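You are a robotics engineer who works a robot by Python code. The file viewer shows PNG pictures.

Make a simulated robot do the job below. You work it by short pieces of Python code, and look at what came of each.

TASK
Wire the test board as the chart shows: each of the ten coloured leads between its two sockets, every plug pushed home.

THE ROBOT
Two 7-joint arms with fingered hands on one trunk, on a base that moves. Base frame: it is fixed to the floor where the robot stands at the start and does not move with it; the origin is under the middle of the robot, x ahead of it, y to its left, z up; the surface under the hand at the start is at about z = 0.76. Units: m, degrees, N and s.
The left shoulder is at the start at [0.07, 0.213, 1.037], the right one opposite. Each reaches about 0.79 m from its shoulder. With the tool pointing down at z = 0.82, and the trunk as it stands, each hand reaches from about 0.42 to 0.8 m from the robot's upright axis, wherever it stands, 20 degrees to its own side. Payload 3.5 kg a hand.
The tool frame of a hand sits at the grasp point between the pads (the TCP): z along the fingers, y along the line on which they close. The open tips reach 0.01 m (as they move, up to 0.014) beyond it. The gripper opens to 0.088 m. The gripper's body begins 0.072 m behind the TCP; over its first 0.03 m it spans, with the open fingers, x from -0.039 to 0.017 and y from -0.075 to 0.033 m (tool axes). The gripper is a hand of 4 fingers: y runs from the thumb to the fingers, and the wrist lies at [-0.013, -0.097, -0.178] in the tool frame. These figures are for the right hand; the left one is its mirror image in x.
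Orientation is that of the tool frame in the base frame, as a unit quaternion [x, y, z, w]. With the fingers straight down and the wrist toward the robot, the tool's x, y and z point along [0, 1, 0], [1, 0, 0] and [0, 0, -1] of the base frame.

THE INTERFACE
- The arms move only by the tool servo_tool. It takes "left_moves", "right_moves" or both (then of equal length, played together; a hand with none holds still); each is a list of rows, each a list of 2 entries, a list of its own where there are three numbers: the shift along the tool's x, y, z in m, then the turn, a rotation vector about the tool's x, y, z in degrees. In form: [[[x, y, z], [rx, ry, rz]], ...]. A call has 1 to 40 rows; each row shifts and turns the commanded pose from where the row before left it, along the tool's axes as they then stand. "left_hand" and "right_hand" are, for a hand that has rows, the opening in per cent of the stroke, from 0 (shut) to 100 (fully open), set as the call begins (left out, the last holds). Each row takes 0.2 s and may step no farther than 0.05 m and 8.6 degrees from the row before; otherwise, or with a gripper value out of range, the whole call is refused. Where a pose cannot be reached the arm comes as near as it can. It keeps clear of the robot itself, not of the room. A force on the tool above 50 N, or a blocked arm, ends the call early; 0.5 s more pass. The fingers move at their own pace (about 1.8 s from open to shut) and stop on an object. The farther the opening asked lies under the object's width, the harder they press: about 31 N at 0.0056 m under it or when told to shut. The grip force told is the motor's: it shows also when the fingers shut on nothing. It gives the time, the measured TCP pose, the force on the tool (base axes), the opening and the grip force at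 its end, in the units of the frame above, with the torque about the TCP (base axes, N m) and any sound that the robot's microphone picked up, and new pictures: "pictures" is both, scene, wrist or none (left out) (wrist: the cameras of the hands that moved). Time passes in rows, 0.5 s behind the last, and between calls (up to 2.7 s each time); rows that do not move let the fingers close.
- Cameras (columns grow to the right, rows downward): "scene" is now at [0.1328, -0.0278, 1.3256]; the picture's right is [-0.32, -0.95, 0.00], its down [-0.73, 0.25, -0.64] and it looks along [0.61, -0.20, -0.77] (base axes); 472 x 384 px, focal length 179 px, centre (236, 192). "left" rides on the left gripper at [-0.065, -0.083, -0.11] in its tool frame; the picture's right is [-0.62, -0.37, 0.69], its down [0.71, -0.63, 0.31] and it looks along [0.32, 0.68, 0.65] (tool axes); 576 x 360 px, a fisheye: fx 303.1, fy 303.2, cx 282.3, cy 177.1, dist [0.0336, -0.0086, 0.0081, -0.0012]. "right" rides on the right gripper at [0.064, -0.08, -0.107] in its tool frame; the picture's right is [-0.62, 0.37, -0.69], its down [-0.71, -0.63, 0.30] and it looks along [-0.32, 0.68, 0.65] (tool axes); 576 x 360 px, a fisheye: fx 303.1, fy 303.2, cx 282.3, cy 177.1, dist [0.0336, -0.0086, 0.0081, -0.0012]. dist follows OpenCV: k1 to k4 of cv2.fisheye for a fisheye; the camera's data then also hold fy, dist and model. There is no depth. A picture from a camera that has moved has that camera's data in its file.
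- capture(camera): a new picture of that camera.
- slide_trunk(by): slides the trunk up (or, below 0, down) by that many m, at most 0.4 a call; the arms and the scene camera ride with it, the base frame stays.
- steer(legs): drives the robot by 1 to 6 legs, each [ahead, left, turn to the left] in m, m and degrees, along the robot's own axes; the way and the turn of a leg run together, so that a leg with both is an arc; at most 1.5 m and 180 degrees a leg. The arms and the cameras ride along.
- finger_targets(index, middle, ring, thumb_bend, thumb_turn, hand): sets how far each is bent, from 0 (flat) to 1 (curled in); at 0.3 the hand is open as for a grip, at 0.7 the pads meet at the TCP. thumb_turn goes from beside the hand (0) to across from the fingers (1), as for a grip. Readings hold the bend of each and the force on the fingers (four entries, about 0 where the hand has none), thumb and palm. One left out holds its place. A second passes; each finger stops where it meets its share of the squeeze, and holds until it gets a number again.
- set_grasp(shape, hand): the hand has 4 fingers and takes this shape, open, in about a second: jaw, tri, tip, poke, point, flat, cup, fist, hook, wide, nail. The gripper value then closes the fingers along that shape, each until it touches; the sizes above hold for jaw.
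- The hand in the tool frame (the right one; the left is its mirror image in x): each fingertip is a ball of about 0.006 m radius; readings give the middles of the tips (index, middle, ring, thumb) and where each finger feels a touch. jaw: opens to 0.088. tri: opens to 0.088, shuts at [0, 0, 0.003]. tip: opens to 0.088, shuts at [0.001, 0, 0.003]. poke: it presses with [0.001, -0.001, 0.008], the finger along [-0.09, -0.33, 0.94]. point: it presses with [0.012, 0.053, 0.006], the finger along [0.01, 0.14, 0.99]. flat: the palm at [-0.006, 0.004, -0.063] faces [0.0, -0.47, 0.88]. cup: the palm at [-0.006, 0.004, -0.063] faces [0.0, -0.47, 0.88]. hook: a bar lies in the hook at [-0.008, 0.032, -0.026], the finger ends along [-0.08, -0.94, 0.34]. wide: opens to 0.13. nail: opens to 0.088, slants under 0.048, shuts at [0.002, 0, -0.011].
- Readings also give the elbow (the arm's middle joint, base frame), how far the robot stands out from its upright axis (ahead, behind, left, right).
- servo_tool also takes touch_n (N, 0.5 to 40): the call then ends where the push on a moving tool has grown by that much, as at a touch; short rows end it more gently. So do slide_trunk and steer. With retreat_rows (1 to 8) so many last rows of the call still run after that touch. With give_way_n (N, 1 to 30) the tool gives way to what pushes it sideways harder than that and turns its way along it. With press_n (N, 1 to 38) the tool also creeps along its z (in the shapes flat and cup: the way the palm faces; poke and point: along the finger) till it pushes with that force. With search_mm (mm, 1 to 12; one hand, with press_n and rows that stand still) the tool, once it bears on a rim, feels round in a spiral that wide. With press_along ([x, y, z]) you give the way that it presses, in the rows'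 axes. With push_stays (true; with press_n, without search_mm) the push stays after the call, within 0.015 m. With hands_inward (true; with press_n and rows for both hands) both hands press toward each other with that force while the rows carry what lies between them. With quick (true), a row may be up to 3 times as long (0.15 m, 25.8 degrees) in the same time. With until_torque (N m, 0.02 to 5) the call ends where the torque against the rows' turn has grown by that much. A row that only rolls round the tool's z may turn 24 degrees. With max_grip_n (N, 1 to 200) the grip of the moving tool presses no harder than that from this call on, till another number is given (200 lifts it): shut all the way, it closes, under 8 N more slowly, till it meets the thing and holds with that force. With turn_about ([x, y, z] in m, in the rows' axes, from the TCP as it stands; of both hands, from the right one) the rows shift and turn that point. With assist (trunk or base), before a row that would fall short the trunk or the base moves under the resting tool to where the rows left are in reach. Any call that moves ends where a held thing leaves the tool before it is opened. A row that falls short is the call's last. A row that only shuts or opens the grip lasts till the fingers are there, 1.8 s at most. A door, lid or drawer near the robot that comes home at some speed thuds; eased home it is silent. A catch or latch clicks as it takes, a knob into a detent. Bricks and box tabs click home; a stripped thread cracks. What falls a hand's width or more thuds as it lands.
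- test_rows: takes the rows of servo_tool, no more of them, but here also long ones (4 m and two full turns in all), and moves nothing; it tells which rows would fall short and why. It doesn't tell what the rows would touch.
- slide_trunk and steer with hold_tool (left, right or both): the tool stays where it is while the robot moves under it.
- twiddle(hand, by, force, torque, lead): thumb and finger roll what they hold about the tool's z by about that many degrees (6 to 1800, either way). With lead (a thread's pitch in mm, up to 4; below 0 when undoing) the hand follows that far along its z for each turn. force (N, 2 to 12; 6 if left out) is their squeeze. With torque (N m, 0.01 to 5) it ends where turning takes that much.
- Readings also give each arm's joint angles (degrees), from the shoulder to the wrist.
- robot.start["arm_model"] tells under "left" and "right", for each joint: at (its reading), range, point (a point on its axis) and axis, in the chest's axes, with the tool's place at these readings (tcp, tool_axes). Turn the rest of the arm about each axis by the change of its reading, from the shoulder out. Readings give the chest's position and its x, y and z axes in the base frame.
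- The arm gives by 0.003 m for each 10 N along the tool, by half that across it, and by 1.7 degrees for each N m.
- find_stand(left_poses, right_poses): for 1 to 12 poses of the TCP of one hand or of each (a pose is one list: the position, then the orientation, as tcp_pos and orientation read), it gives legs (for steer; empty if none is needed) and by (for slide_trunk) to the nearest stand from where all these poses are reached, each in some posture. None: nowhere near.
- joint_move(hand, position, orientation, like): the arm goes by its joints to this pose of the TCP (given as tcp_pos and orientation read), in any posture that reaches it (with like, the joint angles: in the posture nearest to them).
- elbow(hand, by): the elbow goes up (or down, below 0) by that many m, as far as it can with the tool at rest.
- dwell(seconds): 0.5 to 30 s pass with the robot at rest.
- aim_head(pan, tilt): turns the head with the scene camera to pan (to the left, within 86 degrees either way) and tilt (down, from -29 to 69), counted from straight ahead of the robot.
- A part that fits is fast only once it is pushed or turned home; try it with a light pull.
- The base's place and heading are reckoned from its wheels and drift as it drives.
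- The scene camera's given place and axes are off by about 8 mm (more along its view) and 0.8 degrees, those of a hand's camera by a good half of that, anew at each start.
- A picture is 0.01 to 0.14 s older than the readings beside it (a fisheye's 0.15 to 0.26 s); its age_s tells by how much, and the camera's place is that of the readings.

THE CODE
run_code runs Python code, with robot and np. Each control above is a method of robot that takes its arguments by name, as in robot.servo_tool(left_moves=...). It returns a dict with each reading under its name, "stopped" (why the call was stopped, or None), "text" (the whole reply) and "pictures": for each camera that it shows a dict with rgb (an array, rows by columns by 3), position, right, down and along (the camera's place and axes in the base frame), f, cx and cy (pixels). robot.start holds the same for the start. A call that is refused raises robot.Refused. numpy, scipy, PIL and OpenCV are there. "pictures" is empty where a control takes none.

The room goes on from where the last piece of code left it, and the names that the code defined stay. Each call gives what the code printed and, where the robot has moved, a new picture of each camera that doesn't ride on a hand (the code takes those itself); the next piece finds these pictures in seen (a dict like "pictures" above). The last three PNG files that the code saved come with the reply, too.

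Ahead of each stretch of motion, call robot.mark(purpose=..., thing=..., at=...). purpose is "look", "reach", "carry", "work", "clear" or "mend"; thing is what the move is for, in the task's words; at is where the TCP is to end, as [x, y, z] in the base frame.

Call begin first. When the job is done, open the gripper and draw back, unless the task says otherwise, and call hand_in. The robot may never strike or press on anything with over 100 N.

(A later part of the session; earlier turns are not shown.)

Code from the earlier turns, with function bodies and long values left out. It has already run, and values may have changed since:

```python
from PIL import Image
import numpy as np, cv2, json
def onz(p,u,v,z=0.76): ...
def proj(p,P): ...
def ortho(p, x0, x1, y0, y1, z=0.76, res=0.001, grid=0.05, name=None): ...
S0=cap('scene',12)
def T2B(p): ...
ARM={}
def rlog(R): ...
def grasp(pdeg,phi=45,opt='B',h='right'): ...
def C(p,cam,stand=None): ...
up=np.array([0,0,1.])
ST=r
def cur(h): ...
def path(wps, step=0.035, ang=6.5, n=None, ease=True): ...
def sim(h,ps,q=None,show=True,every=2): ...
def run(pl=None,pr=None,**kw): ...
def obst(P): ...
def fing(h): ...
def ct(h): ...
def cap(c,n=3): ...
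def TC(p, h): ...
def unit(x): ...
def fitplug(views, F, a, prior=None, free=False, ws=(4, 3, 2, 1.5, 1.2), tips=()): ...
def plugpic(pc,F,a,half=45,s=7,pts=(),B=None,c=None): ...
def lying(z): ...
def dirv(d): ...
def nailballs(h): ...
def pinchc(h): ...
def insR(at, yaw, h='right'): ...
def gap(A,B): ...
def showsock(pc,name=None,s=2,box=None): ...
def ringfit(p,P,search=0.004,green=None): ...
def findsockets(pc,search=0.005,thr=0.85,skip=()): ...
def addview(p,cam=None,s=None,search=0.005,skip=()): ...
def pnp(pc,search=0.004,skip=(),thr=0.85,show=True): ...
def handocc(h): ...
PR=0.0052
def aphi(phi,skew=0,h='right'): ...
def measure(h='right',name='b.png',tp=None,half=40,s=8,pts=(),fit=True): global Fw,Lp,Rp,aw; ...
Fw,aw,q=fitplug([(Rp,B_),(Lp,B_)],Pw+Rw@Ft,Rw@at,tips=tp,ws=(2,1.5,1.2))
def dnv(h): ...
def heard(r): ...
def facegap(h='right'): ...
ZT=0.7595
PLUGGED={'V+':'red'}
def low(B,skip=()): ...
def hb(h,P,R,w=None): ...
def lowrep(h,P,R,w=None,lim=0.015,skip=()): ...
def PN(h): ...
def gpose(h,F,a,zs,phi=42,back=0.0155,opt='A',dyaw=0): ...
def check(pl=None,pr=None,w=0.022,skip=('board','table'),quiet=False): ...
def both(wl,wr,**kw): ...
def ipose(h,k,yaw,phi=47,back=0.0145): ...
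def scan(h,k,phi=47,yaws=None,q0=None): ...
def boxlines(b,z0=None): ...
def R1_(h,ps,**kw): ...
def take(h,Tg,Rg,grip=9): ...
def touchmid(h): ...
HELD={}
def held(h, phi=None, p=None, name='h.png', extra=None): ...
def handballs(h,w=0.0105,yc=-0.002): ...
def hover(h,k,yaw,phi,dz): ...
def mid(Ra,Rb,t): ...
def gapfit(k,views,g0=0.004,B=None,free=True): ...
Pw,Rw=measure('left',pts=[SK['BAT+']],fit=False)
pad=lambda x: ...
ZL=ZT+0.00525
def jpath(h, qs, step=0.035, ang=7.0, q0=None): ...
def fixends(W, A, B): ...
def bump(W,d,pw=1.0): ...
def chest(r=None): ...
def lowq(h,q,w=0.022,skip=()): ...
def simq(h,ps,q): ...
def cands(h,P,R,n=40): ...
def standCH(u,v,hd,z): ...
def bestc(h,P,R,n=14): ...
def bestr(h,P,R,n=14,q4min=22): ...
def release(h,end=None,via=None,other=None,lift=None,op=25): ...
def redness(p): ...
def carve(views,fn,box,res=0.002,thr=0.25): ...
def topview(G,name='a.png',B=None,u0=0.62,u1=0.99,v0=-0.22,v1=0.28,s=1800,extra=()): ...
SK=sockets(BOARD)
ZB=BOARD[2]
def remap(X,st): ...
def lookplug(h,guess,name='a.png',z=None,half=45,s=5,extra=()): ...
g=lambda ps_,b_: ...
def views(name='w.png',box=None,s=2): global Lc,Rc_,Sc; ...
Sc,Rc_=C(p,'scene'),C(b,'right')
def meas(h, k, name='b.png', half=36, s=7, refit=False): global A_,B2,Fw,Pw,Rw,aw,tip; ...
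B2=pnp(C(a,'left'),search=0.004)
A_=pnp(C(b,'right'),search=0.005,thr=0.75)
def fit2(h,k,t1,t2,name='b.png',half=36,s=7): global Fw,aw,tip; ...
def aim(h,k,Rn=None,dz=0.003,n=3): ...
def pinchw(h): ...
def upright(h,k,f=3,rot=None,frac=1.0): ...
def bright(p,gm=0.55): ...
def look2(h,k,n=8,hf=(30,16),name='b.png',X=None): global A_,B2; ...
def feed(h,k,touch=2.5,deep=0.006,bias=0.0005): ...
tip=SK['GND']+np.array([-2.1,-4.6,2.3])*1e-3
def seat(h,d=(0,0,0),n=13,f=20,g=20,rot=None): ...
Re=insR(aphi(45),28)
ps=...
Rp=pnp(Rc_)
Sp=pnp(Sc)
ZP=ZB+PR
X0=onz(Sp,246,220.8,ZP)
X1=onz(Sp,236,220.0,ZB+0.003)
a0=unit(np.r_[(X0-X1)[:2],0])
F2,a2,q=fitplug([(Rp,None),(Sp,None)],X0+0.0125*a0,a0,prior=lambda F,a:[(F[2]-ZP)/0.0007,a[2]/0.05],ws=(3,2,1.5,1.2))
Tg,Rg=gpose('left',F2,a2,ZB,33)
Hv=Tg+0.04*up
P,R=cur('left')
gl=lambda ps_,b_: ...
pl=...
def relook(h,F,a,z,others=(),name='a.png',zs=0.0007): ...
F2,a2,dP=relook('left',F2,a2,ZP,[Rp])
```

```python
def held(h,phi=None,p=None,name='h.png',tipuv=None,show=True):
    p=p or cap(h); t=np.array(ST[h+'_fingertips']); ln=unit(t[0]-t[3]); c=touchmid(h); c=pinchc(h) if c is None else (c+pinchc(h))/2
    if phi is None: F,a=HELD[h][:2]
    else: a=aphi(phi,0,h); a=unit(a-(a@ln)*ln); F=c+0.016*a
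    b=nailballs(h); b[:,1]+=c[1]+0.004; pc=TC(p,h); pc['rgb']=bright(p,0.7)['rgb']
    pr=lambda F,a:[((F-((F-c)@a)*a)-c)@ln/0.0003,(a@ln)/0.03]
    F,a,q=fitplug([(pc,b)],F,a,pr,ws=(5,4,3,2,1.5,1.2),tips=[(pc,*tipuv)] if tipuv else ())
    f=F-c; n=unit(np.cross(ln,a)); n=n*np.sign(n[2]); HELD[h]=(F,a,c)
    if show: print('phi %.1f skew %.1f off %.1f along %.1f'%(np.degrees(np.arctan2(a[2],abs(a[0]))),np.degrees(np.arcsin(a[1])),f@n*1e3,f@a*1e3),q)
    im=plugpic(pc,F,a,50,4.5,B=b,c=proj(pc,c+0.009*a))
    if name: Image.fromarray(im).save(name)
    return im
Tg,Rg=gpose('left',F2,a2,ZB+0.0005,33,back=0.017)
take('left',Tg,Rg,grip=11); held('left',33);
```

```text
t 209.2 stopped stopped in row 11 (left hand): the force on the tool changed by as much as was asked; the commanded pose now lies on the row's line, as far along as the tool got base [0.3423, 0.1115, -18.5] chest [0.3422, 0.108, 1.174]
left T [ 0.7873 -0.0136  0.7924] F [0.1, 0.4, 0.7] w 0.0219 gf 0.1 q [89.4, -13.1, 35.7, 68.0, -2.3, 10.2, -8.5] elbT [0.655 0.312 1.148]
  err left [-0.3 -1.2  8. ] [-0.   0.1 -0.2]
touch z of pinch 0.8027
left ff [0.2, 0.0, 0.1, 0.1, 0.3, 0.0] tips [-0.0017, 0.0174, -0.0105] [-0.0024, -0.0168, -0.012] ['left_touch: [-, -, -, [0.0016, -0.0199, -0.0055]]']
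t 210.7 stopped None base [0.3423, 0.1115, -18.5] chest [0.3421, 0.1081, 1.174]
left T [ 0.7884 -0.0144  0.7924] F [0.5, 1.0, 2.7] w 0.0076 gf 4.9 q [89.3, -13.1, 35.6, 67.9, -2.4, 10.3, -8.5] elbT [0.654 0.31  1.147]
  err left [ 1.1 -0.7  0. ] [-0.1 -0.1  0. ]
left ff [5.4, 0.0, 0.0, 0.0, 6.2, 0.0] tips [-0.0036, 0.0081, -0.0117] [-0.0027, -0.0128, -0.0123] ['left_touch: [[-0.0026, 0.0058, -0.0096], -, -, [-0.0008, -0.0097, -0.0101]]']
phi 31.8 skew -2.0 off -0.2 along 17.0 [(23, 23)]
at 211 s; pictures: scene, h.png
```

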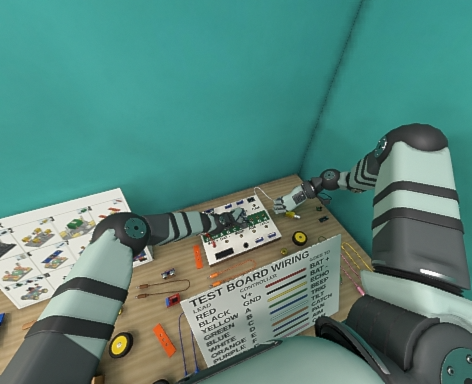

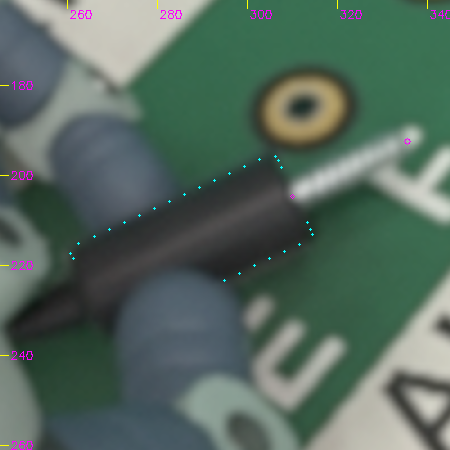

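```python
def scan2(h,k,yaws,phis=(42,47,52),back=0.013,q0=None):
    q0=np.array(ST[h+'_joint angles']) if q0 is None else q0
    for yaw in yaws:
        t=''
        for phi in phis:
            P,R=ipose(h,k,yaw,phi,back); L_=low(hb(h,P,R,0.012),('table',k)); L_.pop('board'); m=min(L_,key=lambda x:L_[x][0]); t+=' | %d: %s %.3f (%d)'%(phi,m,*L_[m])
        P,R=ipose(h,k,yaw,phis[len(phis)//2],back); c,q=bestr(h,P,R,8); print(yaw,t,'| arm %.3f'%c,None if q is None else np.round(q))
scan2('left','BAT-',(-75,-60,-45,-30,-15,-5,5,15))
print(np.round(handballs('left',0.012)[[12,13,14,15,16,17,18,19,20,21,22,23,24,25,26,27,28,29,30,31]],3))
```

```text
-75  | 42: BAT+ 0.005 (23) | 47: bat 0.005 (26) | 52: bat 0.006 (26) | arm 0.127 [ 78.   9.  68.  66.  31. -44. 164.]
-60  | 42: BAT+ -0.001 (23) | 47: BAT+ 0.003 (22) | 52: bat 0.006 (26) | arm 0.130 [ 68.  18.  86.  77.  38. -23. 167.]
-45  | 42: BAT+ -0.003 (22) | 47: BAT+ -0.001 (22) | 52: BAT+ 0.003 (22) | arm 0.127 [ 51.  21. 108.  86.  45.  -0. 167.]
-30  | 42: BAT+ 0.003 (20) | 47: BAT+ 0.004 (22) | 52: BAT+ 0.005 (20) | arm 0.096 [ 101.  -11.   12.   95.  -40.   18. -126.]
-15  | 42: BAT+ 0.006 (19) | 47: BAT+ 0.006 (19) | 52: BAT+ 0.006 (19) | arm 0.063 [ 101.  -11.   19.  101.  -28.   34. -117.]
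-5  | 42: BAT+ 0.007 (17) | 47: BAT+ 0.007 (17) | 52: BAT+ 0.008 (17) | arm 0.044 [  92.    3.   39.  103.  -10.   41. -125.]
5  | 42: BAT+ 0.008 (17) | 47: BAT+ 0.008 (17) | 52: BAT+ 0.008 (17) | arm 0.027 [  87.    5.   48.  104.    2.   51. -119.]
15  | 42: bat 0.009 (19) | 47: BAT+ 0.010 (17) | 52: BAT+ 0.010 (17) | arm 0.014 [  66.   12.   70.  103.    5.   63. -139.]
[[-0.068 -0.087 -0.114  0.017]
 [-0.047 -0.085 -0.124  0.011]
 [-0.028 -0.08  -0.13   0.011]
 [-0.002 -0.014 -0.011  0.006]
 [-0.002 -0.022 -0.012  0.008]
 [-0.002 -0.03  -0.013  0.009]
 [-0.002 -0.03  -0.013  0.009]
 [-0.002 -0.03  -0.027  0.009]
 [-0.002 -0.03  -0.04   0.009]
 [-0.002 -0.03  -0.04   0.009]
 [-0.002 -0.029 -0.053  0.012]
 [-0.002 -0.028 -0.065  0.014]
 [-0.002  0.01  -0.01   0.006]
 [-0.002  0.014 -0.016  0.006]
 [-0.003  0.019 -0.022  0.008]
 [-0.003  0.019 -0.022  0.008]
 [-0.004  0.023 -0.03   0.008]
 [-0.005  0.027 -0.038  0.008]
 [-0.005  0.027 -0.038  0.008]
 [-0.007  0.022 -0.049  0.009]]
at 211 s; pictures: none, as the robot has not moved
```

```python
P,R=cur('left'); Ph,Rh=hover('left','BAT-',-12,44,0.008)
wp=[(P,R),(P+0.014*up,R),(np.array([0.772,0.012,0.845]),gl(222,8)),(np.array([0.752,0.055,0.862]),gl(188,-26)),(Ph+np.array([0,-0.004,0.018]),Rh),(Ph+0.006*up,Rh)]
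pl=[(P,R)]+path(wp,step=0.02,ang=6.5)+[(Ph+0.003*up,Rh),(Ph,Rh),(Ph,Rh)]; check(pl=pl,w=0.012)
robot.mark(purpose='carry',thing='black lead, second plug to BAT-',at=list(T2B(Ph)))
r=run(pl=pl,left_hand=0); fing('left'); im=held('left',name='h.png'); meas('left','BAT-'); look2('left','BAT-',n=4,name='a.png',X=tip,hf=(30,14))
```

```text
left 24 rows; near: {'BAT+': 0.013} end q [ 109.  -22.   11.  104.  -34.   44. -103.] 
arm gap 0.098
t 215.7 stopped None base [0.3423, 0.1115, -18.5] chest [0.3435, 0.1088, 1.177]
left T [0.7494 0.0901 0.8267] F [-0.3, 0.6, -0.5] w 0.0062 gf 5.0 q [103.7, -9.5, 21.2, 105.3, -28.1, 41.3, -116.9] elbT [0.66  0.335 1.213]
  err left [-1.2  1.1 -2. ] [-0.2 -0.1  0.2]
left ff [4.0, 0.0, 0.0, 0.2, 4.0, 0.1] tips [-0.0029, 0.0082, -0.0096] [-0.0027, -0.0128, -0.0123] ['left_touch: [[-0.0035, 0.0045, -0.0101], -, -, [-0.0018, -0.0084, -0.011]]']
phi 29.3 skew 1.0 off 1.4 along 17.3 [(21, 21)]
pnp 7 rms 0.17 [-1.8  0.5 -2.2] [-0.04 -0.09 -0.07]
pnp 12 rms 0.09 [ 0.8 -0.1  0.5] [ 0.08  0.02 -0.03]
tip rel socket mm [-2.6  1.2  8.4] axis [-0.256 -0.012 -0.967] pose diff [-1.3  2.   3. ]
pnp 7 rms 0.17 [-1.8  0.5 -2.2] [-0.03 -0.09 -0.07]
pnp 14 rms 0.09 [ 0.7 -0.2  0.6] [ 0.08  0.03 -0.06]
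at 216 s; pictures: scene, h.png, b.png, a.png
```

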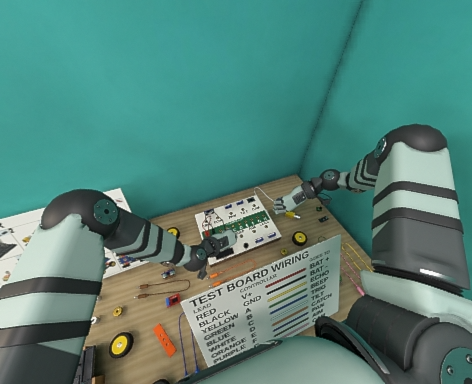

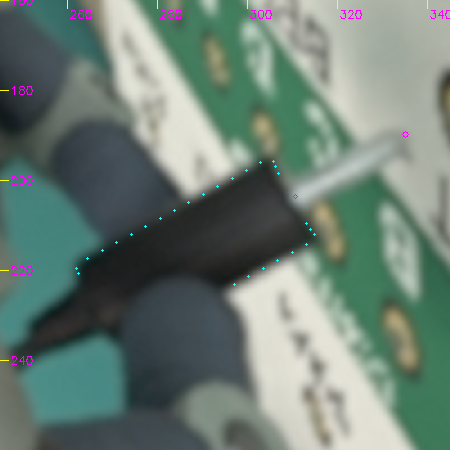

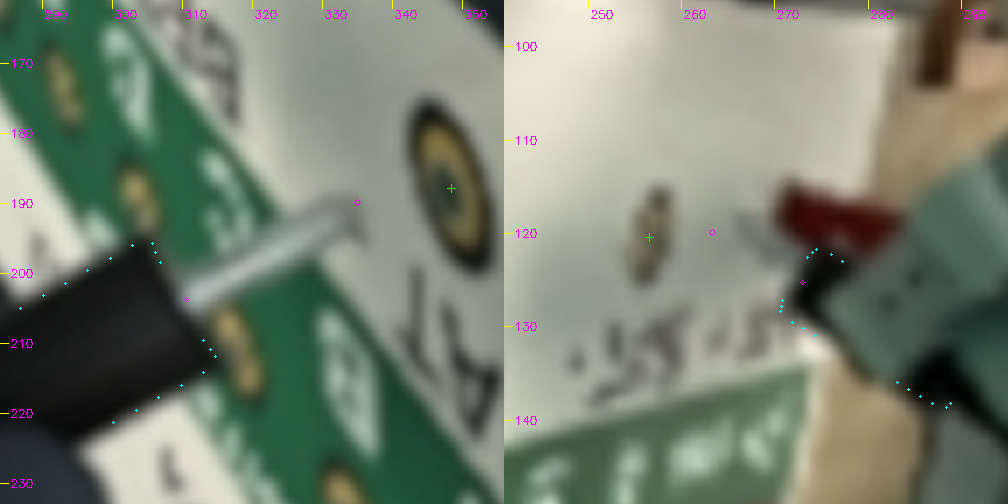

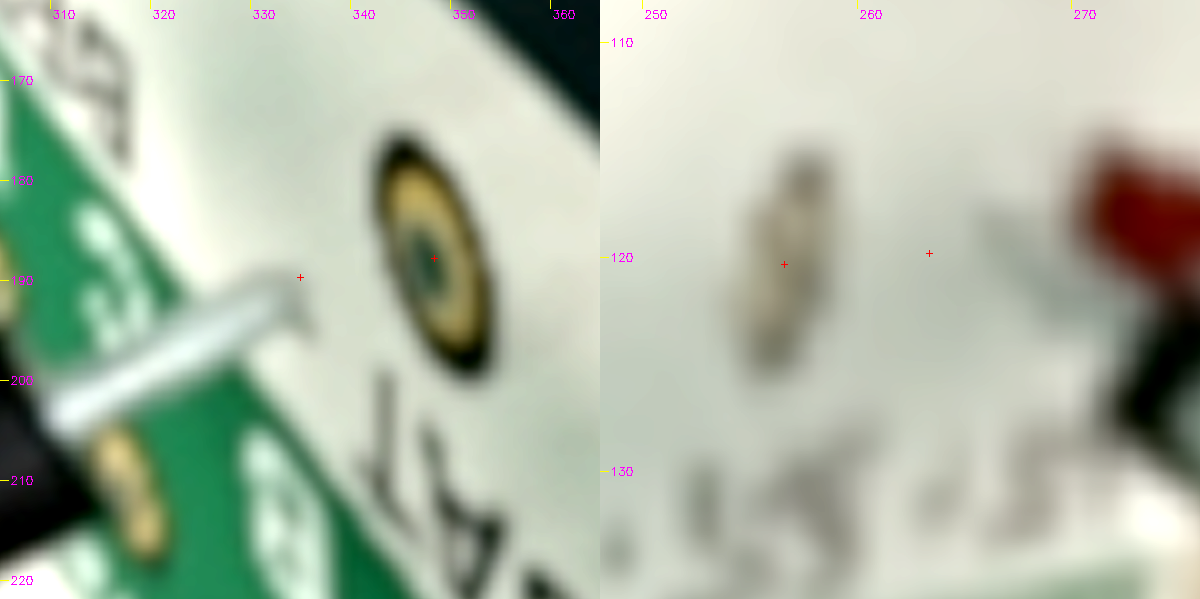

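```python
fit2('left','BAT-',(334.6,190.0),(265.7,117.7)); print(A_['position']-SK['BAT-'],B2['position']-SK['BAT-'],A_['socks'],B2['socks'])
```

```text
tri [-5.4  4.2  9.9] [array([ 0.3, -0.4]), array([0.1, 0.1])] fit tip [-5.   4.   9.9] axis [-0.342  0.079 -0.936] phi 23.3 skew -3.2 along 16.6 [(21, 19)]
[-0.09799504  0.11066521  0.06002544] [-0.04957805 -0.35365077  0.14216864] ['B', 'E', 'F', 'BAT-', 'BEEP', 'AIM', 'PAN'] ['A', 'B', 'C', 'D', 'E', 'F', 'G', 'H', 'BEEP', 'AIM', 'ECHO', 'PAN', 'TILT', 'CAM']
at 216 s; pictures: b.png
```

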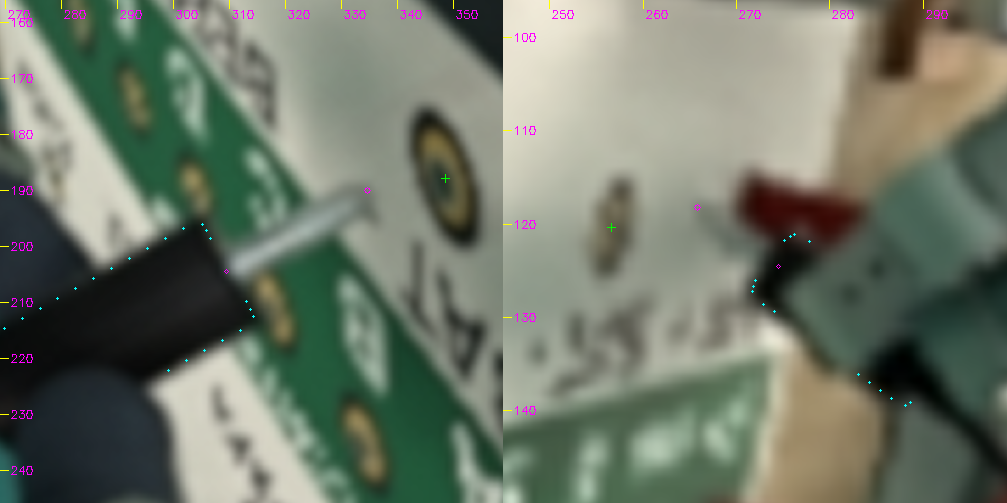

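```python
def aim(h,k,Rn=None,dz=0.003):
    P,R=cur(h); ctr=tip-0.00165*aw; tt=Rw.T@(ctr-Pw); Rn=R if Rn is None else Rn; Rwn=Rn@R.T@Rw
    Pn=SK[k]+(dz+0.00165)*up-Rwn@tt+(P-Pw); hz=min(0.004,max(0,tip[2]-SK[k][2]-dz))
    return path([(P,R),(Pn+hz*up,Rn)],n=3)+[(Pn+hz/2*up,Rn),(Pn,Rn),(Pn,Rn)]
Rn=insR(aphi(38,0,'left'),-12); ps=aim('left','BAT-',Rn); Pi,Ri=ipose('left','BAT-',-12,38); print(lowrep('left',Pi,Ri,0.012,lim=0.02))
robot.mark(purpose='work',thing='black lead, second plug into BAT-',at=list(T2B(Pi)))
r=run(pl=ps); fing('left'); meas('left','BAT-',name='h.png'); look2('left','BAT-',n=4,name='a.png',X=tip,hf=(30,14))
```

```text
{'board': (0.007, 17), 'bat': (0.01, 28), 'BAT+': (0.006, 19)}
t 217.3 stopped None base [0.3423, 0.1115, -18.5] chest [0.3434, 0.1088, 1.1775]
left T [0.7499 0.0852 0.8234] F [0.2, 0.3, 0.0] w 0.0061 gf 5.2 q [99.5, -8.7, 21.8, 103.9, -31.0, 44.8, -127.7] elbT [0.665 0.341 1.2  ]
  err left [-1.2 -0.1  1.9] [-0.1  0.1  0.2]
left ff [4.1, 0.1, 0.0, 0.1, 4.1, 0.0] tips [-0.0029, 0.0082, -0.0096] [-0.0023, -0.0115, -0.0115] ['left_touch: [[-0.0033, 0.0041, -0.0098], -, -, [-0.0025, -0.0078, -0.011]]']
pnp 2 rms 0.04 [ 0.4  0.8 -1.9] [0.   0.05 0.08]
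pnp 11 rms 0.08 [0.8 0.2 0.7] [0.11 0.01 0.04]
tip rel socket mm [-1.1  0.5  1.6] axis [-0.238  0.106 -0.965] pose diff [-0.8  2.3 -0.4]
pnp 2 rms 0.04 [ 0.4  0.8 -1.9] [-0.    0.05  0.07]
pnp 15 rms 0.12 [ 0.8 -0.   0.6] [ 0.11  0.01 -0.08]
at 217 s; pictures: scene, h.png, a.png
```

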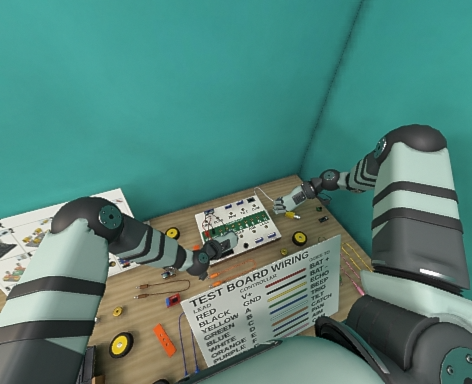

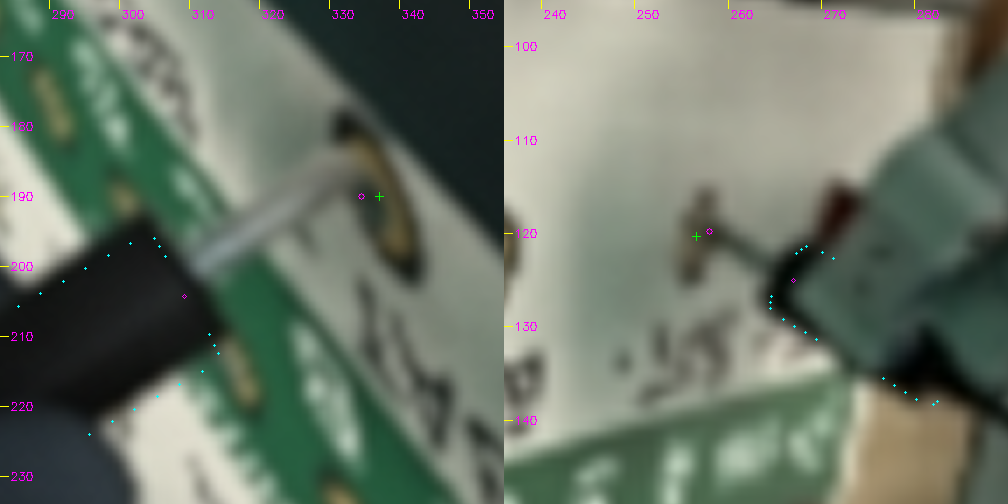

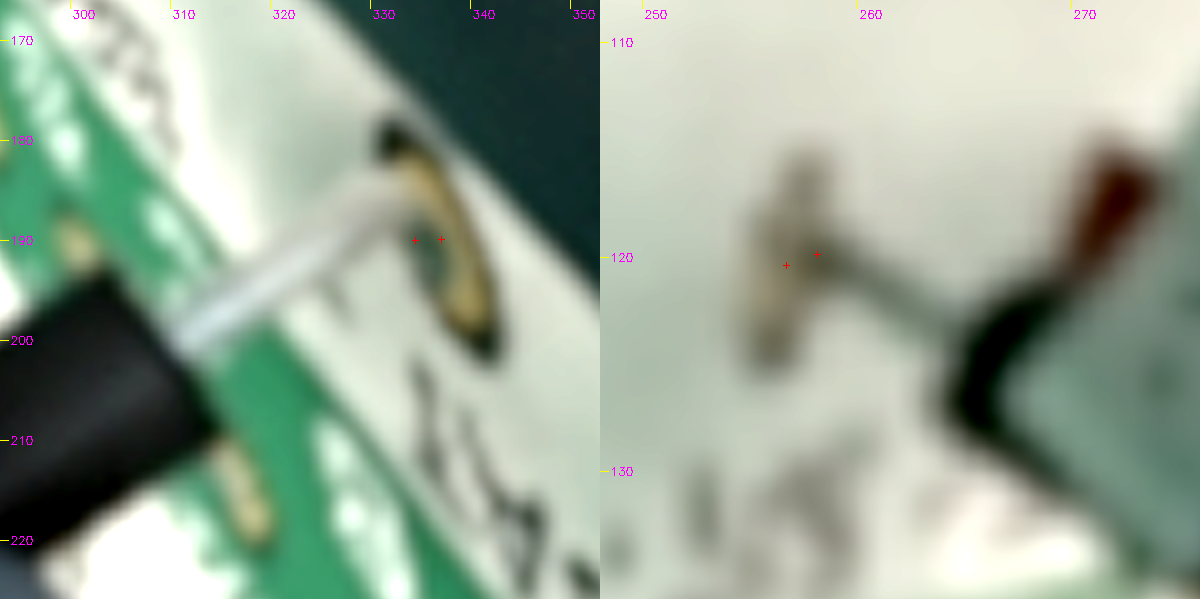

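```python
fit2('left','BAT-',(334.5,184.8),(257.2,119.4))
```

```text
tri [-1.9 -1.7  0.6] [array([-0.5,  0.9]), array([-0.3, -0.3])] fit tip [-1.6 -2.8  0.4] axis [-0.247 -0.    -0.969] phi 24.0 skew 2.9 along 17.5 [(23, 23)]
at 217 s; pictures: b.png
```

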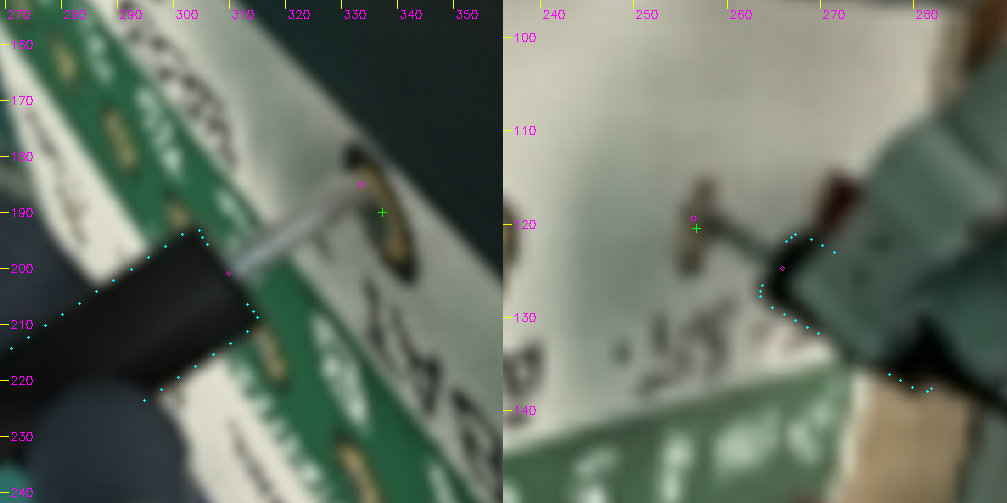

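```python
tip=SK['BAT-']+np.array([-1.7,-2.2,0.5])*1e-3
feed('left','BAT-',touch=2); meas('left','BAT-',name='h.png'); look2('left','BAT-',n=3,name='a.png',X=tip,hf=(30,14))
```

```text
t 219.9 stopped stopped in row 10 (left hand): the force on the tool changed by as much as was asked; the commanded pose now lies on the row's line, as far along as the tool got base [0.3423, 0.1115, -18.5] chest [0.3433, 0.1087, 1.1775]
left T [0.7538 0.0864 0.8196] F [0.2, 0.3, 0.6] w 0.0068 gf 6.5 q [99.1, -8.8, 21.3, 103.0, -31.4, 44.3, -127.6] elbT [0.663 0.341 1.199]
  err left [ 2.2 -1.   2.1] [ 0.   0.1 -0.1]
tip rel socket mm [ 2.1 -1.  -3.3] F [0.2, 0.3, 0.6]
left ff [5.5, 0.1, 0.0, 0.1, 5.2, 0.0] tips [-0.0022, 0.0073, -0.0099] [-0.0021, -0.0124, -0.0122] ['left_touch: [[-0.0024, 0.0037, -0.01], -, -, [-0.0025, -0.0083, -0.0109]]']
pnp 1 rms 0.01 [ 0.1  0.7 -0.1] [-0.04  0.01  0.01]
pnp 12 rms 0.09 [0.7 0.  0.7] [ 0.07  0.02 -0.02]
tip rel socket mm [ 2.6 -3.5 -3.2] axis [-0.249 -0.002 -0.969] pose diff [-0.3  0.6 -0.2]
pnp 1 rms 0.01 [ 0.   0.6 -0.1] [-0.04  0.    0.01]
pnp 14 rms 0.09 [ 0.7 -0.1  0.7] [ 0.07  0.01 -0.07]
at 220 s; pictures: scene, h.png, a.png
```

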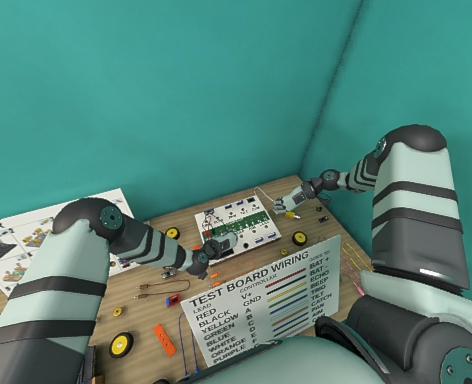

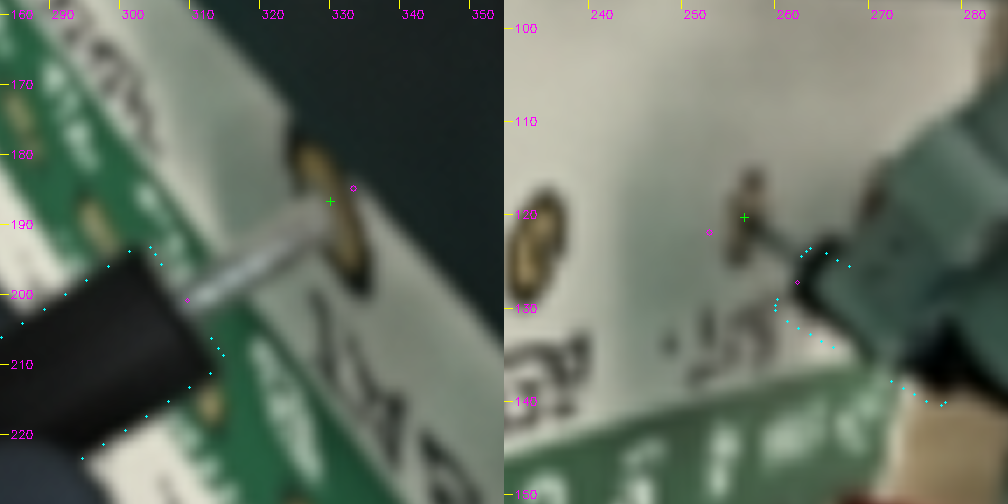

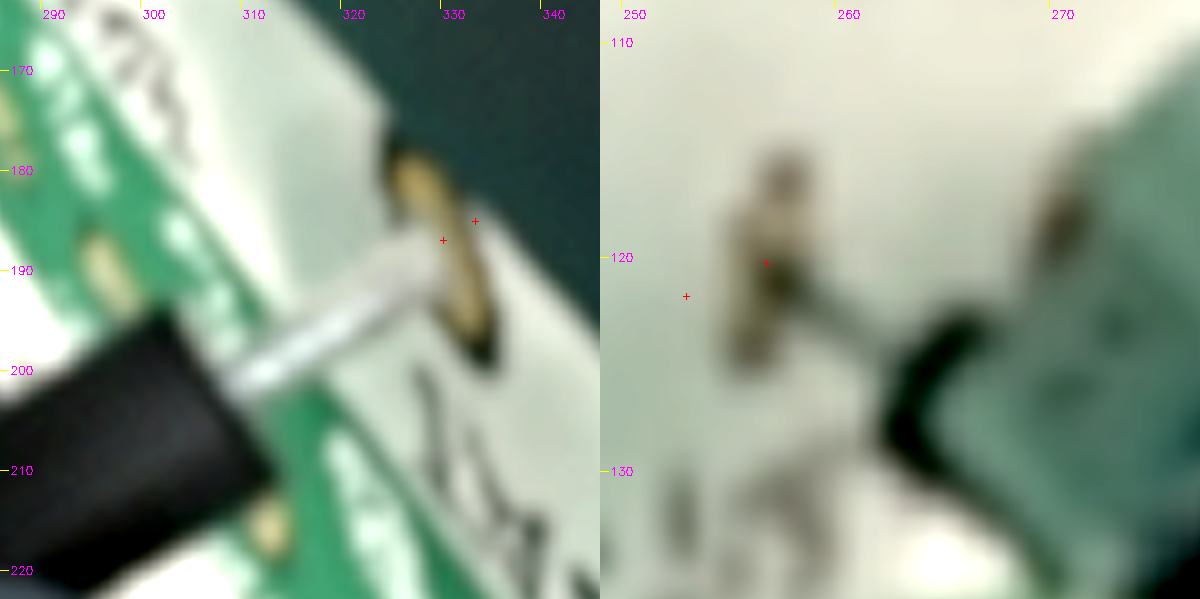

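```python
r=upright('left','BAT-',f=3,rot=insR(aphi(41,0,'left'),-12)); meas('left','BAT-',name='h.png'); print('pinch rel socket',np.round((pinchw('left')-SK['BAT-'])*1e3,1)); look2('left','BAT-',n=3,name='a.png',hf=(36,18))
```

```text
pinch offset mm [-10.5   3.4   0. ] height 27.7 by touch [ -9.4   2.8 -28.4]
t 222.0 stopped None base [0.3423, 0.1114, -18.5] chest [0.3433, 0.107, 1.1762]
left T [0.7413 0.0901 0.8176] F [0.6, -2.8, 1.0] w 0.0069 gf 11.2 q [100.2, -8.4, 21.9, 105.1, -29.3, 43.0, -125.2] elbT [0.665 0.341 1.203]
  err left [-1.8  0.3 -1.6] [ 0.1  0.  -0.2]
left ff [11.0, 0.0, 0.0, 0.0, 8.2, 0.1] tips [-0.0044, 0.0075, -0.0101] [-0.0016, -0.0099, -0.0128] ['left_touch: [[-0.0059, 0.004, -0.0074], -, -, [-0.0017, -0.0074, -0.0122]]']
[] mean F (T) [ 1.5 -2.6  1.6]
pnp 2 rms 0.03 [ 0.1  0.3 -1.1] [0.01 0.01 0.04]
pnp 13 rms 0.08 [ 0.6 -0.2  0.9] [ 0.04  0.01 -0.07]
tip rel socket mm [-10.7   1.3  -3.8] axis [-0.296  0.013 -0.955] pose diff [0.1 1.2 0.4]
pinch rel socket [-3.2  0.6 26.5]
pnp 2 rms 0.03 [ 0.   0.3 -1.1] [0.01 0.01 0.05]
pnp 14 rms 0.08 [ 0.6 -0.2  0.9] [ 0.04  0.   -0.07]
at 222 s; pictures: scene, h.png, a.png
```

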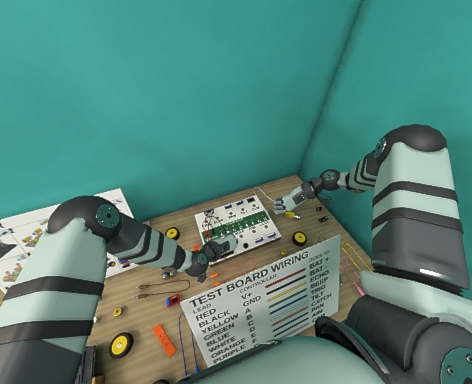

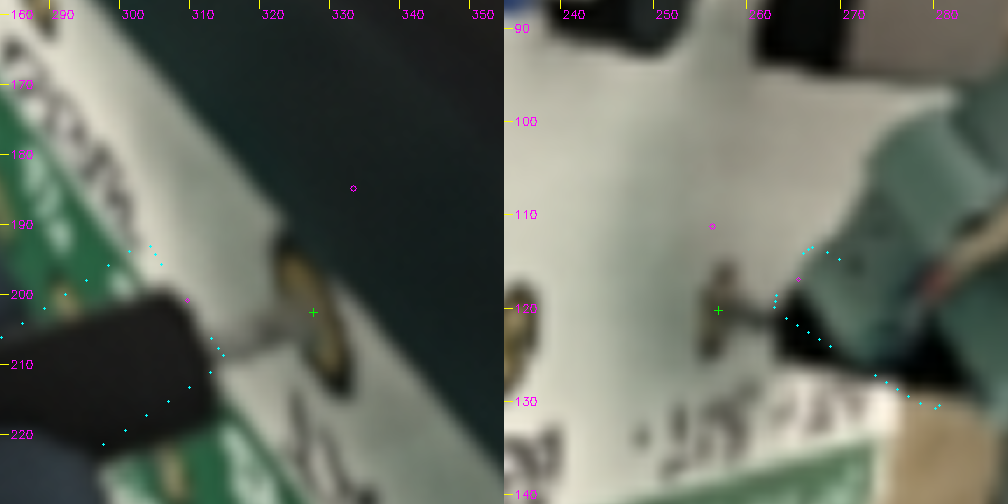

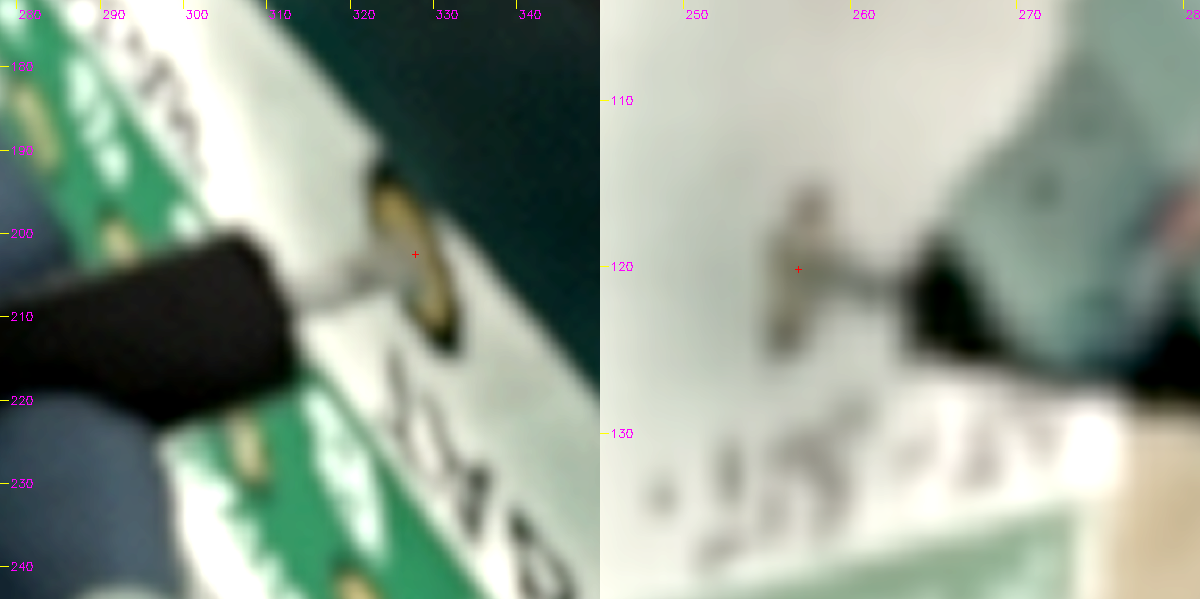

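```python
r=seat('left',[0.0015,-0.0013,0],n=13,f=23,g=30,rot=insR(aphi(44,0,'left'),-12)); meas('left','BAT-',name='h.png'); print('pinch rel socket',np.round((pinchw('left')-SK['BAT-'])*1e3,1))
```

```text
t 224.8 stopped None base [0.3423, 0.1115, -18.5] chest [0.3392, 0.1087, 1.1765]
left T [0.7424 0.089  0.803 ] F [0.6, 2.4, 21.7] w 0.005 gf 30.0 q [98.3, -8.5, 22.0, 101.9, -27.3, 40.2, -121.8] elbT [0.664 0.34  1.191]
  err left [ -0.1   0.1 -14.1] [-0.5 -0.3  0.3]
left ff [28.7, 0.1, 0.0, 0.0, 32.0, 0.0] tips [-0.0032, 0.0079, -0.0099] [0.001, -0.0099, -0.0126] ['left_touch: [[-0.0022, 0.0055, -0.0053], -, -, [-0.0011, -0.0064, -0.0089]]']
['heard: snap'] moved mm [  1.2  -1.1 -14.6] F (T) [-0.1  2.5 21.7]
pnp 1 rms 0.01 [-0.2  0.8 -0.2] [-0.05 -0.01  0.01]
pnp 13 rms 0.09 [ 0.3 -0.5  0.3] [0.01 0.08 0.03]
tip rel socket mm [-10.1   0.3 -17.5] axis [-0.337  0.01  -0.941] pose diff [0.7 1.4 0.5]
pinch rel socket [ 1.  -1.5 12.9]
at 225 s; pictures: scene, h.png
```

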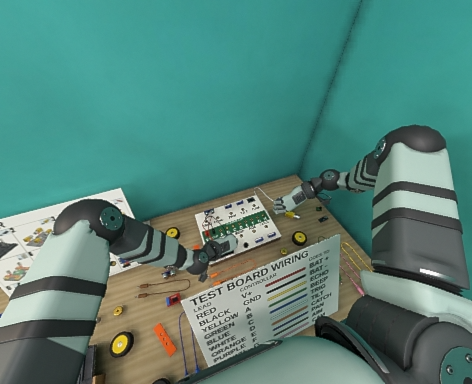

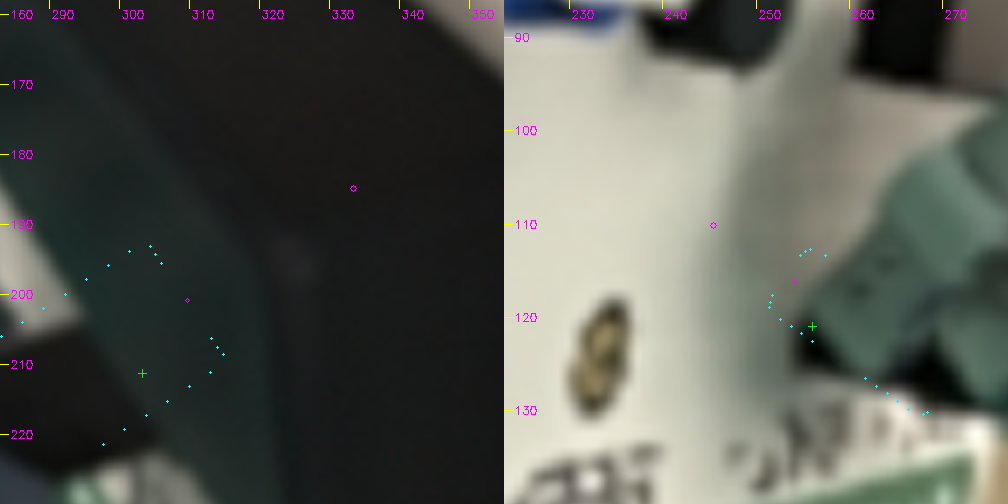

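```python
PLUGGED['BAT-']='black'
P,R=cur('left'); Re=insR(aphi(45,0,'left'),-33)
ps=release('left',end=(np.array([0.715,0.228,0.888]),Re),via=[(P-0.03*R[:,2]+0.035*up,R),(np.array([0.705,0.14,0.885]),mid(R,Re,0.5))])
check(pl=ps,skip=('board','table','BAT-'))
r=run(pl=ps,left_hand=25); fing('left'); views(box=(170,170,400,335))
```

```text
t 225.8 stopped None base [0.3423, 0.1114, -18.5] chest [0.3423, 0.1073, 1.1763]
left T [0.7426 0.0902 0.8047] F [0.4, -0.3, 2.2] w 0.0026 gf 14.9 q [99.1, -8.6, 22.2, 102.7, -26.6, 40.2, -121.4] elbT [0.664 0.342 1.199]
  err left [ 0.2  1.2 -7.4] [ 0.4  0.2 -0.3]
left ff [19.0, 0.0, 0.0, 0.0, 20.0, 0.0] tips [-0.0032, 0.0082, -0.0093] [-0.0001, -0.0106, -0.0128] ['left_touch: [[-0.0028, 0.0038, -0.0074], -, -, [-0.0003, -0.007, -0.01]]']
left 14 rows; near: {'chart': 0.033, 'bat': 0.014, 'BAT+': 0.002} end q [ 118.   14.    2.  121.  -47.    4. -151.] 
arm gap 0.173
t 230.2 stopped None base [0.3423, 0.1115, -18.5] chest [0.343, 0.1088, 1.1751]
left T [0.7156 0.2282 0.8868] F [-0.5, -0.4, -0.1] w 0.0228 gf 0.1 q [118.1, 14.0, 2.9, 122.1, -46.7, 4.7, -151.1] elbT [0.643 0.469 1.285]
  err left [ 0.6  0.2 -1.2] [0.1 0.2 0.2]
left ff [0.0, 0.0, 0.0, 0.0, 0.0, 0.0] tips [-0.0024, 0.0182, -0.0095] [-0.0022, -0.0177, -0.0113] []
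at 230 s; pictures: scene, w.png
```

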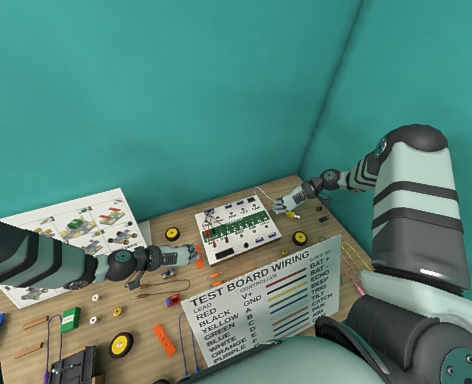

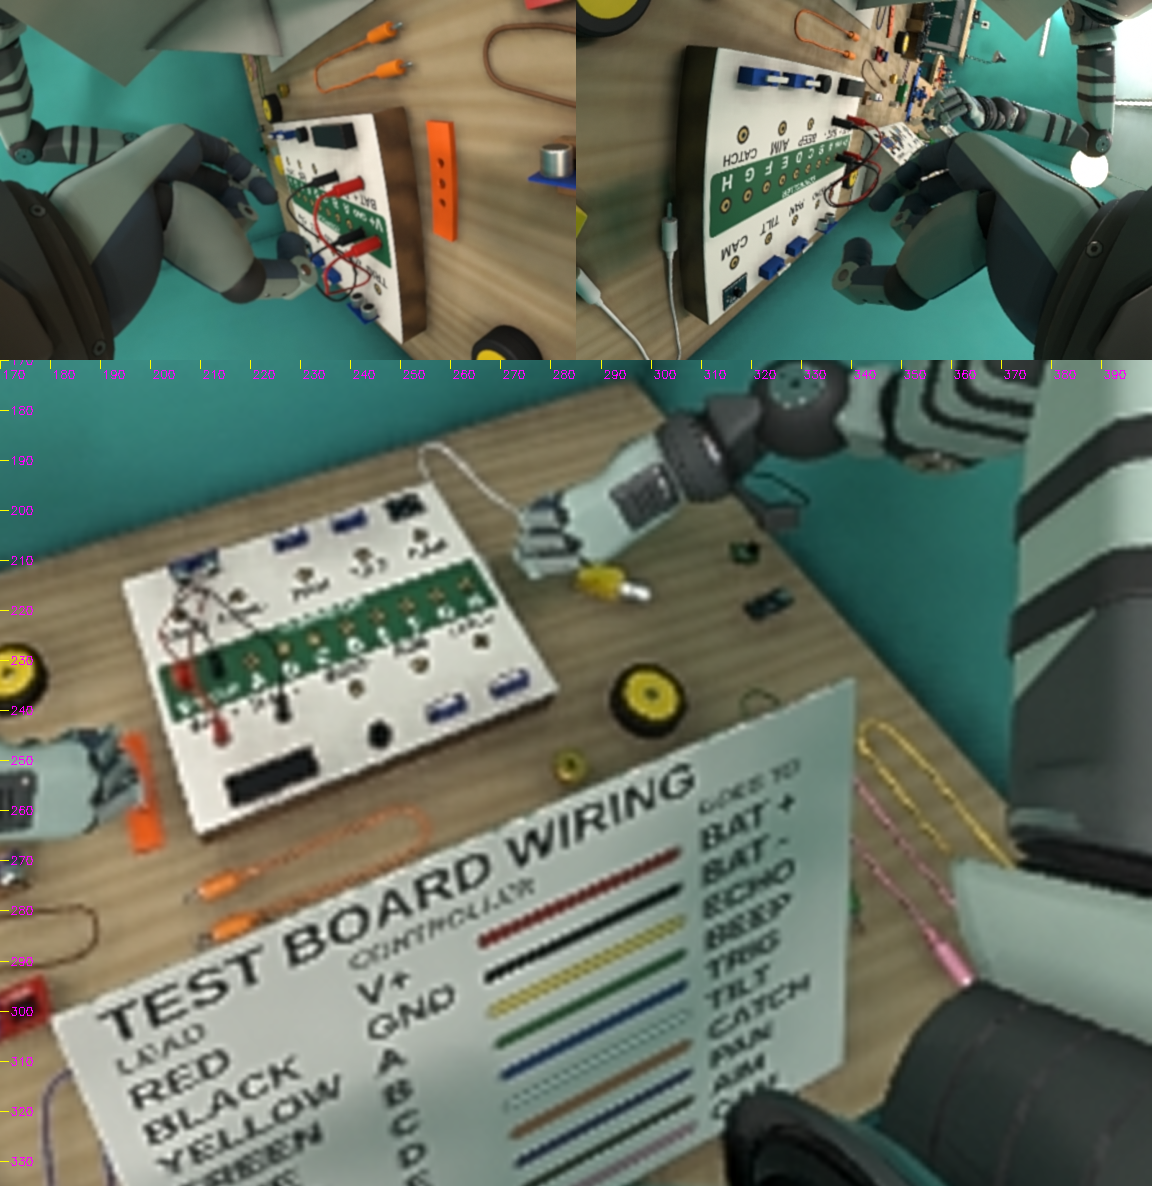

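```python
Sp=pnp(Sc)
for n_,uv in (('pink1',(360.8,290.3)),('pink2',(367.5,286.5)),('yel1',(372,283.3))): print(n_,np.round(onz(Sp,*uv,ZL),3))
Fp,ap,q=fitplug([(Sp,None)],onz(Sp,360.8,290.3,ZL)+0.0125*dirv(180),dirv(180),prior=lying(ZL),ws=(2,1.5,1.2)); print(Fp,np.degrees(np.arctan2(ap[1],ap[0])),q)
S0r=C(S0,'scene',0) if 'stand' in S0 or True else None
im=ortho(S0r,0.35,0.68,-0.43,-0.15,ZL,0.0005,0.025,'a.png')
def tpose(h,F,a,zs,beta,back=0.0125,dyaw=0,flip=True):
    yaw=np.degrees(np.arctan2(a[1],a[0]))+dyaw+(180 if flip else 0); R=grasp(yaw,beta,'A',h); c=F-back*a; c=np.array([c[0],c[1],zs+0.0062]); return c-R@PN(h),R
for beta in (20,28,35):
  for dy in (0,10,-10):
    Tg,Rg=tpose('right',Fp,ap,ZT,beta,dyaw=dy); c,q=bestc('right',Tg,Rg,30); b=hb('right',Tg,Rg,0.022)
    print(beta,dy,'arm %.3f'%c,None if q is None else np.round(q),'hand',{n:round(float((v-b[:,3]).min()),3) for n,v in obst(b[:,:3]).items() if n in('chart','rwall')})
```

```text
pnp 10 rms 0.16 [-0.2  0.1  0.3] [-0.02 -0.03 -0.07]
pink1 [ 0.411 -0.281  0.765]
pink2 [ 0.411 -0.312  0.765]
yel1 [ 0.414 -0.335  0.765]
[ 0.39758866 -0.27971652  0.76475006] -177.41160772339143 [(36, 35)]
20 0 arm 0.063 [ 92. 122.   4. 127. -49.  47. -66.] hand {'chart': 0.011, 'rwall': 0.105}
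20 10 arm 0.075 [ 84. 117.   7. 124. -49.  38. -65.] hand {'chart': 0.022, 'rwall': 0.105}
20 -10 arm 0.050 [ 99. 108. -11. 128. -64.  60. -58.] hand {'chart': 0.006, 'rwall': 0.106}
28 0 arm 0.071 [ 95. 132.   4. 124. -47.  36. -67.] hand {'chart': 0.026, 'rwall': 0.105}
28 10 arm 0.084 [ 88. 125.   5. 121. -47.  27. -65.] hand {'chart': 0.038, 'rwall': 0.104}
28 -10 arm 0.058 [102. 124.  -8. 125. -62.  48. -66.] hand {'chart': 0.015, 'rwall': 0.107}
35 0 arm 0.077 [ 97. 125.  -6. 120. -59.  30. -61.] hand {'chart': 0.038, 'rwall': 0.105}
35 10 arm 0.090 [ 94. 139.  11. 118. -36.  16. -67.] hand {'chart': 0.051, 'rwall': 0.103}
35 -10 arm 0.063 [103. 132.  -6. 123. -60.  38. -66.] hand {'chart': 0.026, 'rwall': 0.107}
at 230 s; pictures: a.png
```

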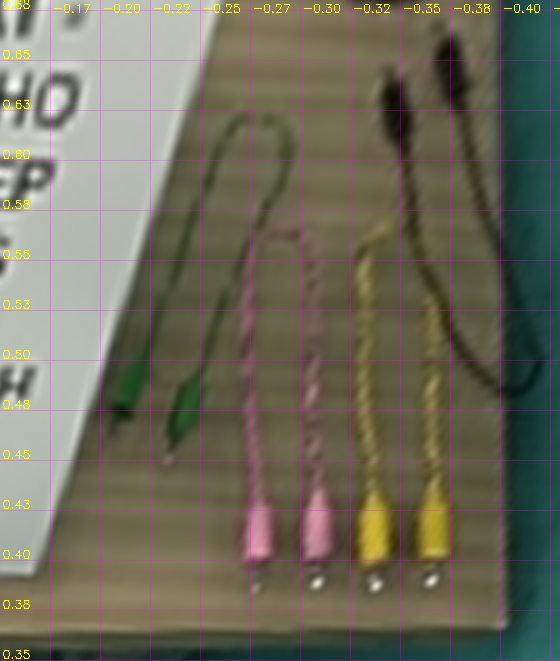

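```python
Tg,Rg=tpose('right',Fp,dirv(180),ZT,32,dyaw=7); Hv=Tg+np.array([0,-0.004,0.045]); P,R=cur('right')
def tryp(h,wp,w=0.018,step=0.033,ang=7.5,q0=None,skip=(),ret=False):
    ps=path(wp,step=step,ang=ang); Q,W,bad=simq(h,ps,ST[h+'_joint angles'] if q0 is None else q0); L_={}
    for P,R in ps:
        for k,v in low(hb(h,P,R,w),skip).items(): L_[k]=min(L_.get(k,9),round(v[0],3))
    Q=np.array(Q); rg=ARM[h]['rng']; m=np.minimum(Q-rg[:,0],rg[:,1]-Q).min(0)
    print(len(ps),'rows',{k:v for k,v in W.items() if v<0.08},{k:v for k,v in L_.items() if v<0.015},'end',np.round(Q[-1]),'lim',np.round(m),'dq %.0f'%np.abs(np.diff(Q,axis=0)).max(),'IKERR %.3f'%bad if bad>1e-3 else '')
    return (ps,Q) if ret else ps
wp=[(P,R),(np.array([0.74,-0.21,0.915]),g(140,-15)),(np.array([0.69,-0.30,0.89]),g(65,15)),(np.array([0.61,-0.345,0.85]),g(20,30)),(np.array([0.50,-0.34,0.83]),g(10,33)),(np.array([0.43,-0.305,0.815]),Rg),(Hv,Rg)]
pr,Q=tryp('right',wp,ret=True); sim('right',pr,every=3);
```

```text
35 rows {'chart': 0.051, 'rwall': 0.031} {} end [ 169.   86. -107.  126.  -83.   38.  -46.] lim [ 1. 56. 40. 17.  1. 74. 34.] dq 19 IKERR 0.013
0 [ 0.759 -0.124  0.909] [ 119.   36.  -22.   88.  -67.  -33. -138.] elb [ 0.57 -0.21  1.26] rwall 0.086 
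3 [ 0.755 -0.152  0.913] [ 126.   36.  -26.   96.  -60.  -25. -126.] elb [ 0.55 -0.21  1.29] rwall 0.088 
6 [ 0.749 -0.18   0.915] [ 133.   35.  -30.  102.  -51.  -16. -111.] elb [ 0.54 -0.21  1.31] chart 0.070 
9 [ 0.741 -0.206  0.915] [137.  33. -32. 106. -42. -10. -93.] elb [ 0.53 -0.2   1.33] chart 0.055 
12 [ 0.732 -0.233  0.913] [140.  37. -33. 107. -38.  -5. -77.] elb [ 0.51 -0.21  1.33] chart 0.051 
15 [ 0.72  -0.258  0.907] [143.  42. -35. 107. -33.  -1. -61.] elb [ 0.49 -0.23  1.33] chart 0.054 
18 [ 0.704 -0.283  0.898] [146.  46. -37. 108. -28.   4. -44.] elb [ 0.48 -0.25  1.32] chart 0.065 
21 [ 0.684 -0.306  0.887] [149.  49. -40. 110. -23.  10. -28.] elb [ 0.46 -0.26  1.32] rwall 0.060 
24 [ 0.652 -0.333  0.868] [153.  56. -47. 114. -24.  23. -17.] elb [ 0.43 -0.28  1.3 ] rwall 0.036 
27 [ 0.602 -0.345  0.848] [156.  62. -56. 119. -29.  37.  -9.] elb [ 0.41 -0.29  1.28] rwall 0.034 
30 [ 0.503 -0.34   0.831] [154.  71. -77. 123. -61.  41. -25.] elb [ 0.38 -0.31  1.24] rwall 0.047 
33 [ 0.421 -0.296  0.809] [ 169.   84. -106.  127.  -83.   38.  -45.] elb [ 0.34 -0.31  1.18] rwall 0.055 ERR 0.008
34 [ 0.414 -0.285  0.8  ] [ 169.   86. -107.  126.  -83.   38.  -46.] elb [ 0.33 -0.31  1.17] rwall 0.056 ERR 0.013
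right clear {'chart': 0.051, 'sheet': 0.493, 'rwall': 0.031, 'bwall': 0.221} end q [ 169.   86. -107.  126.  -83.   38.  -46.]
at 230 s; pictures: none, as the robot has not moved
```

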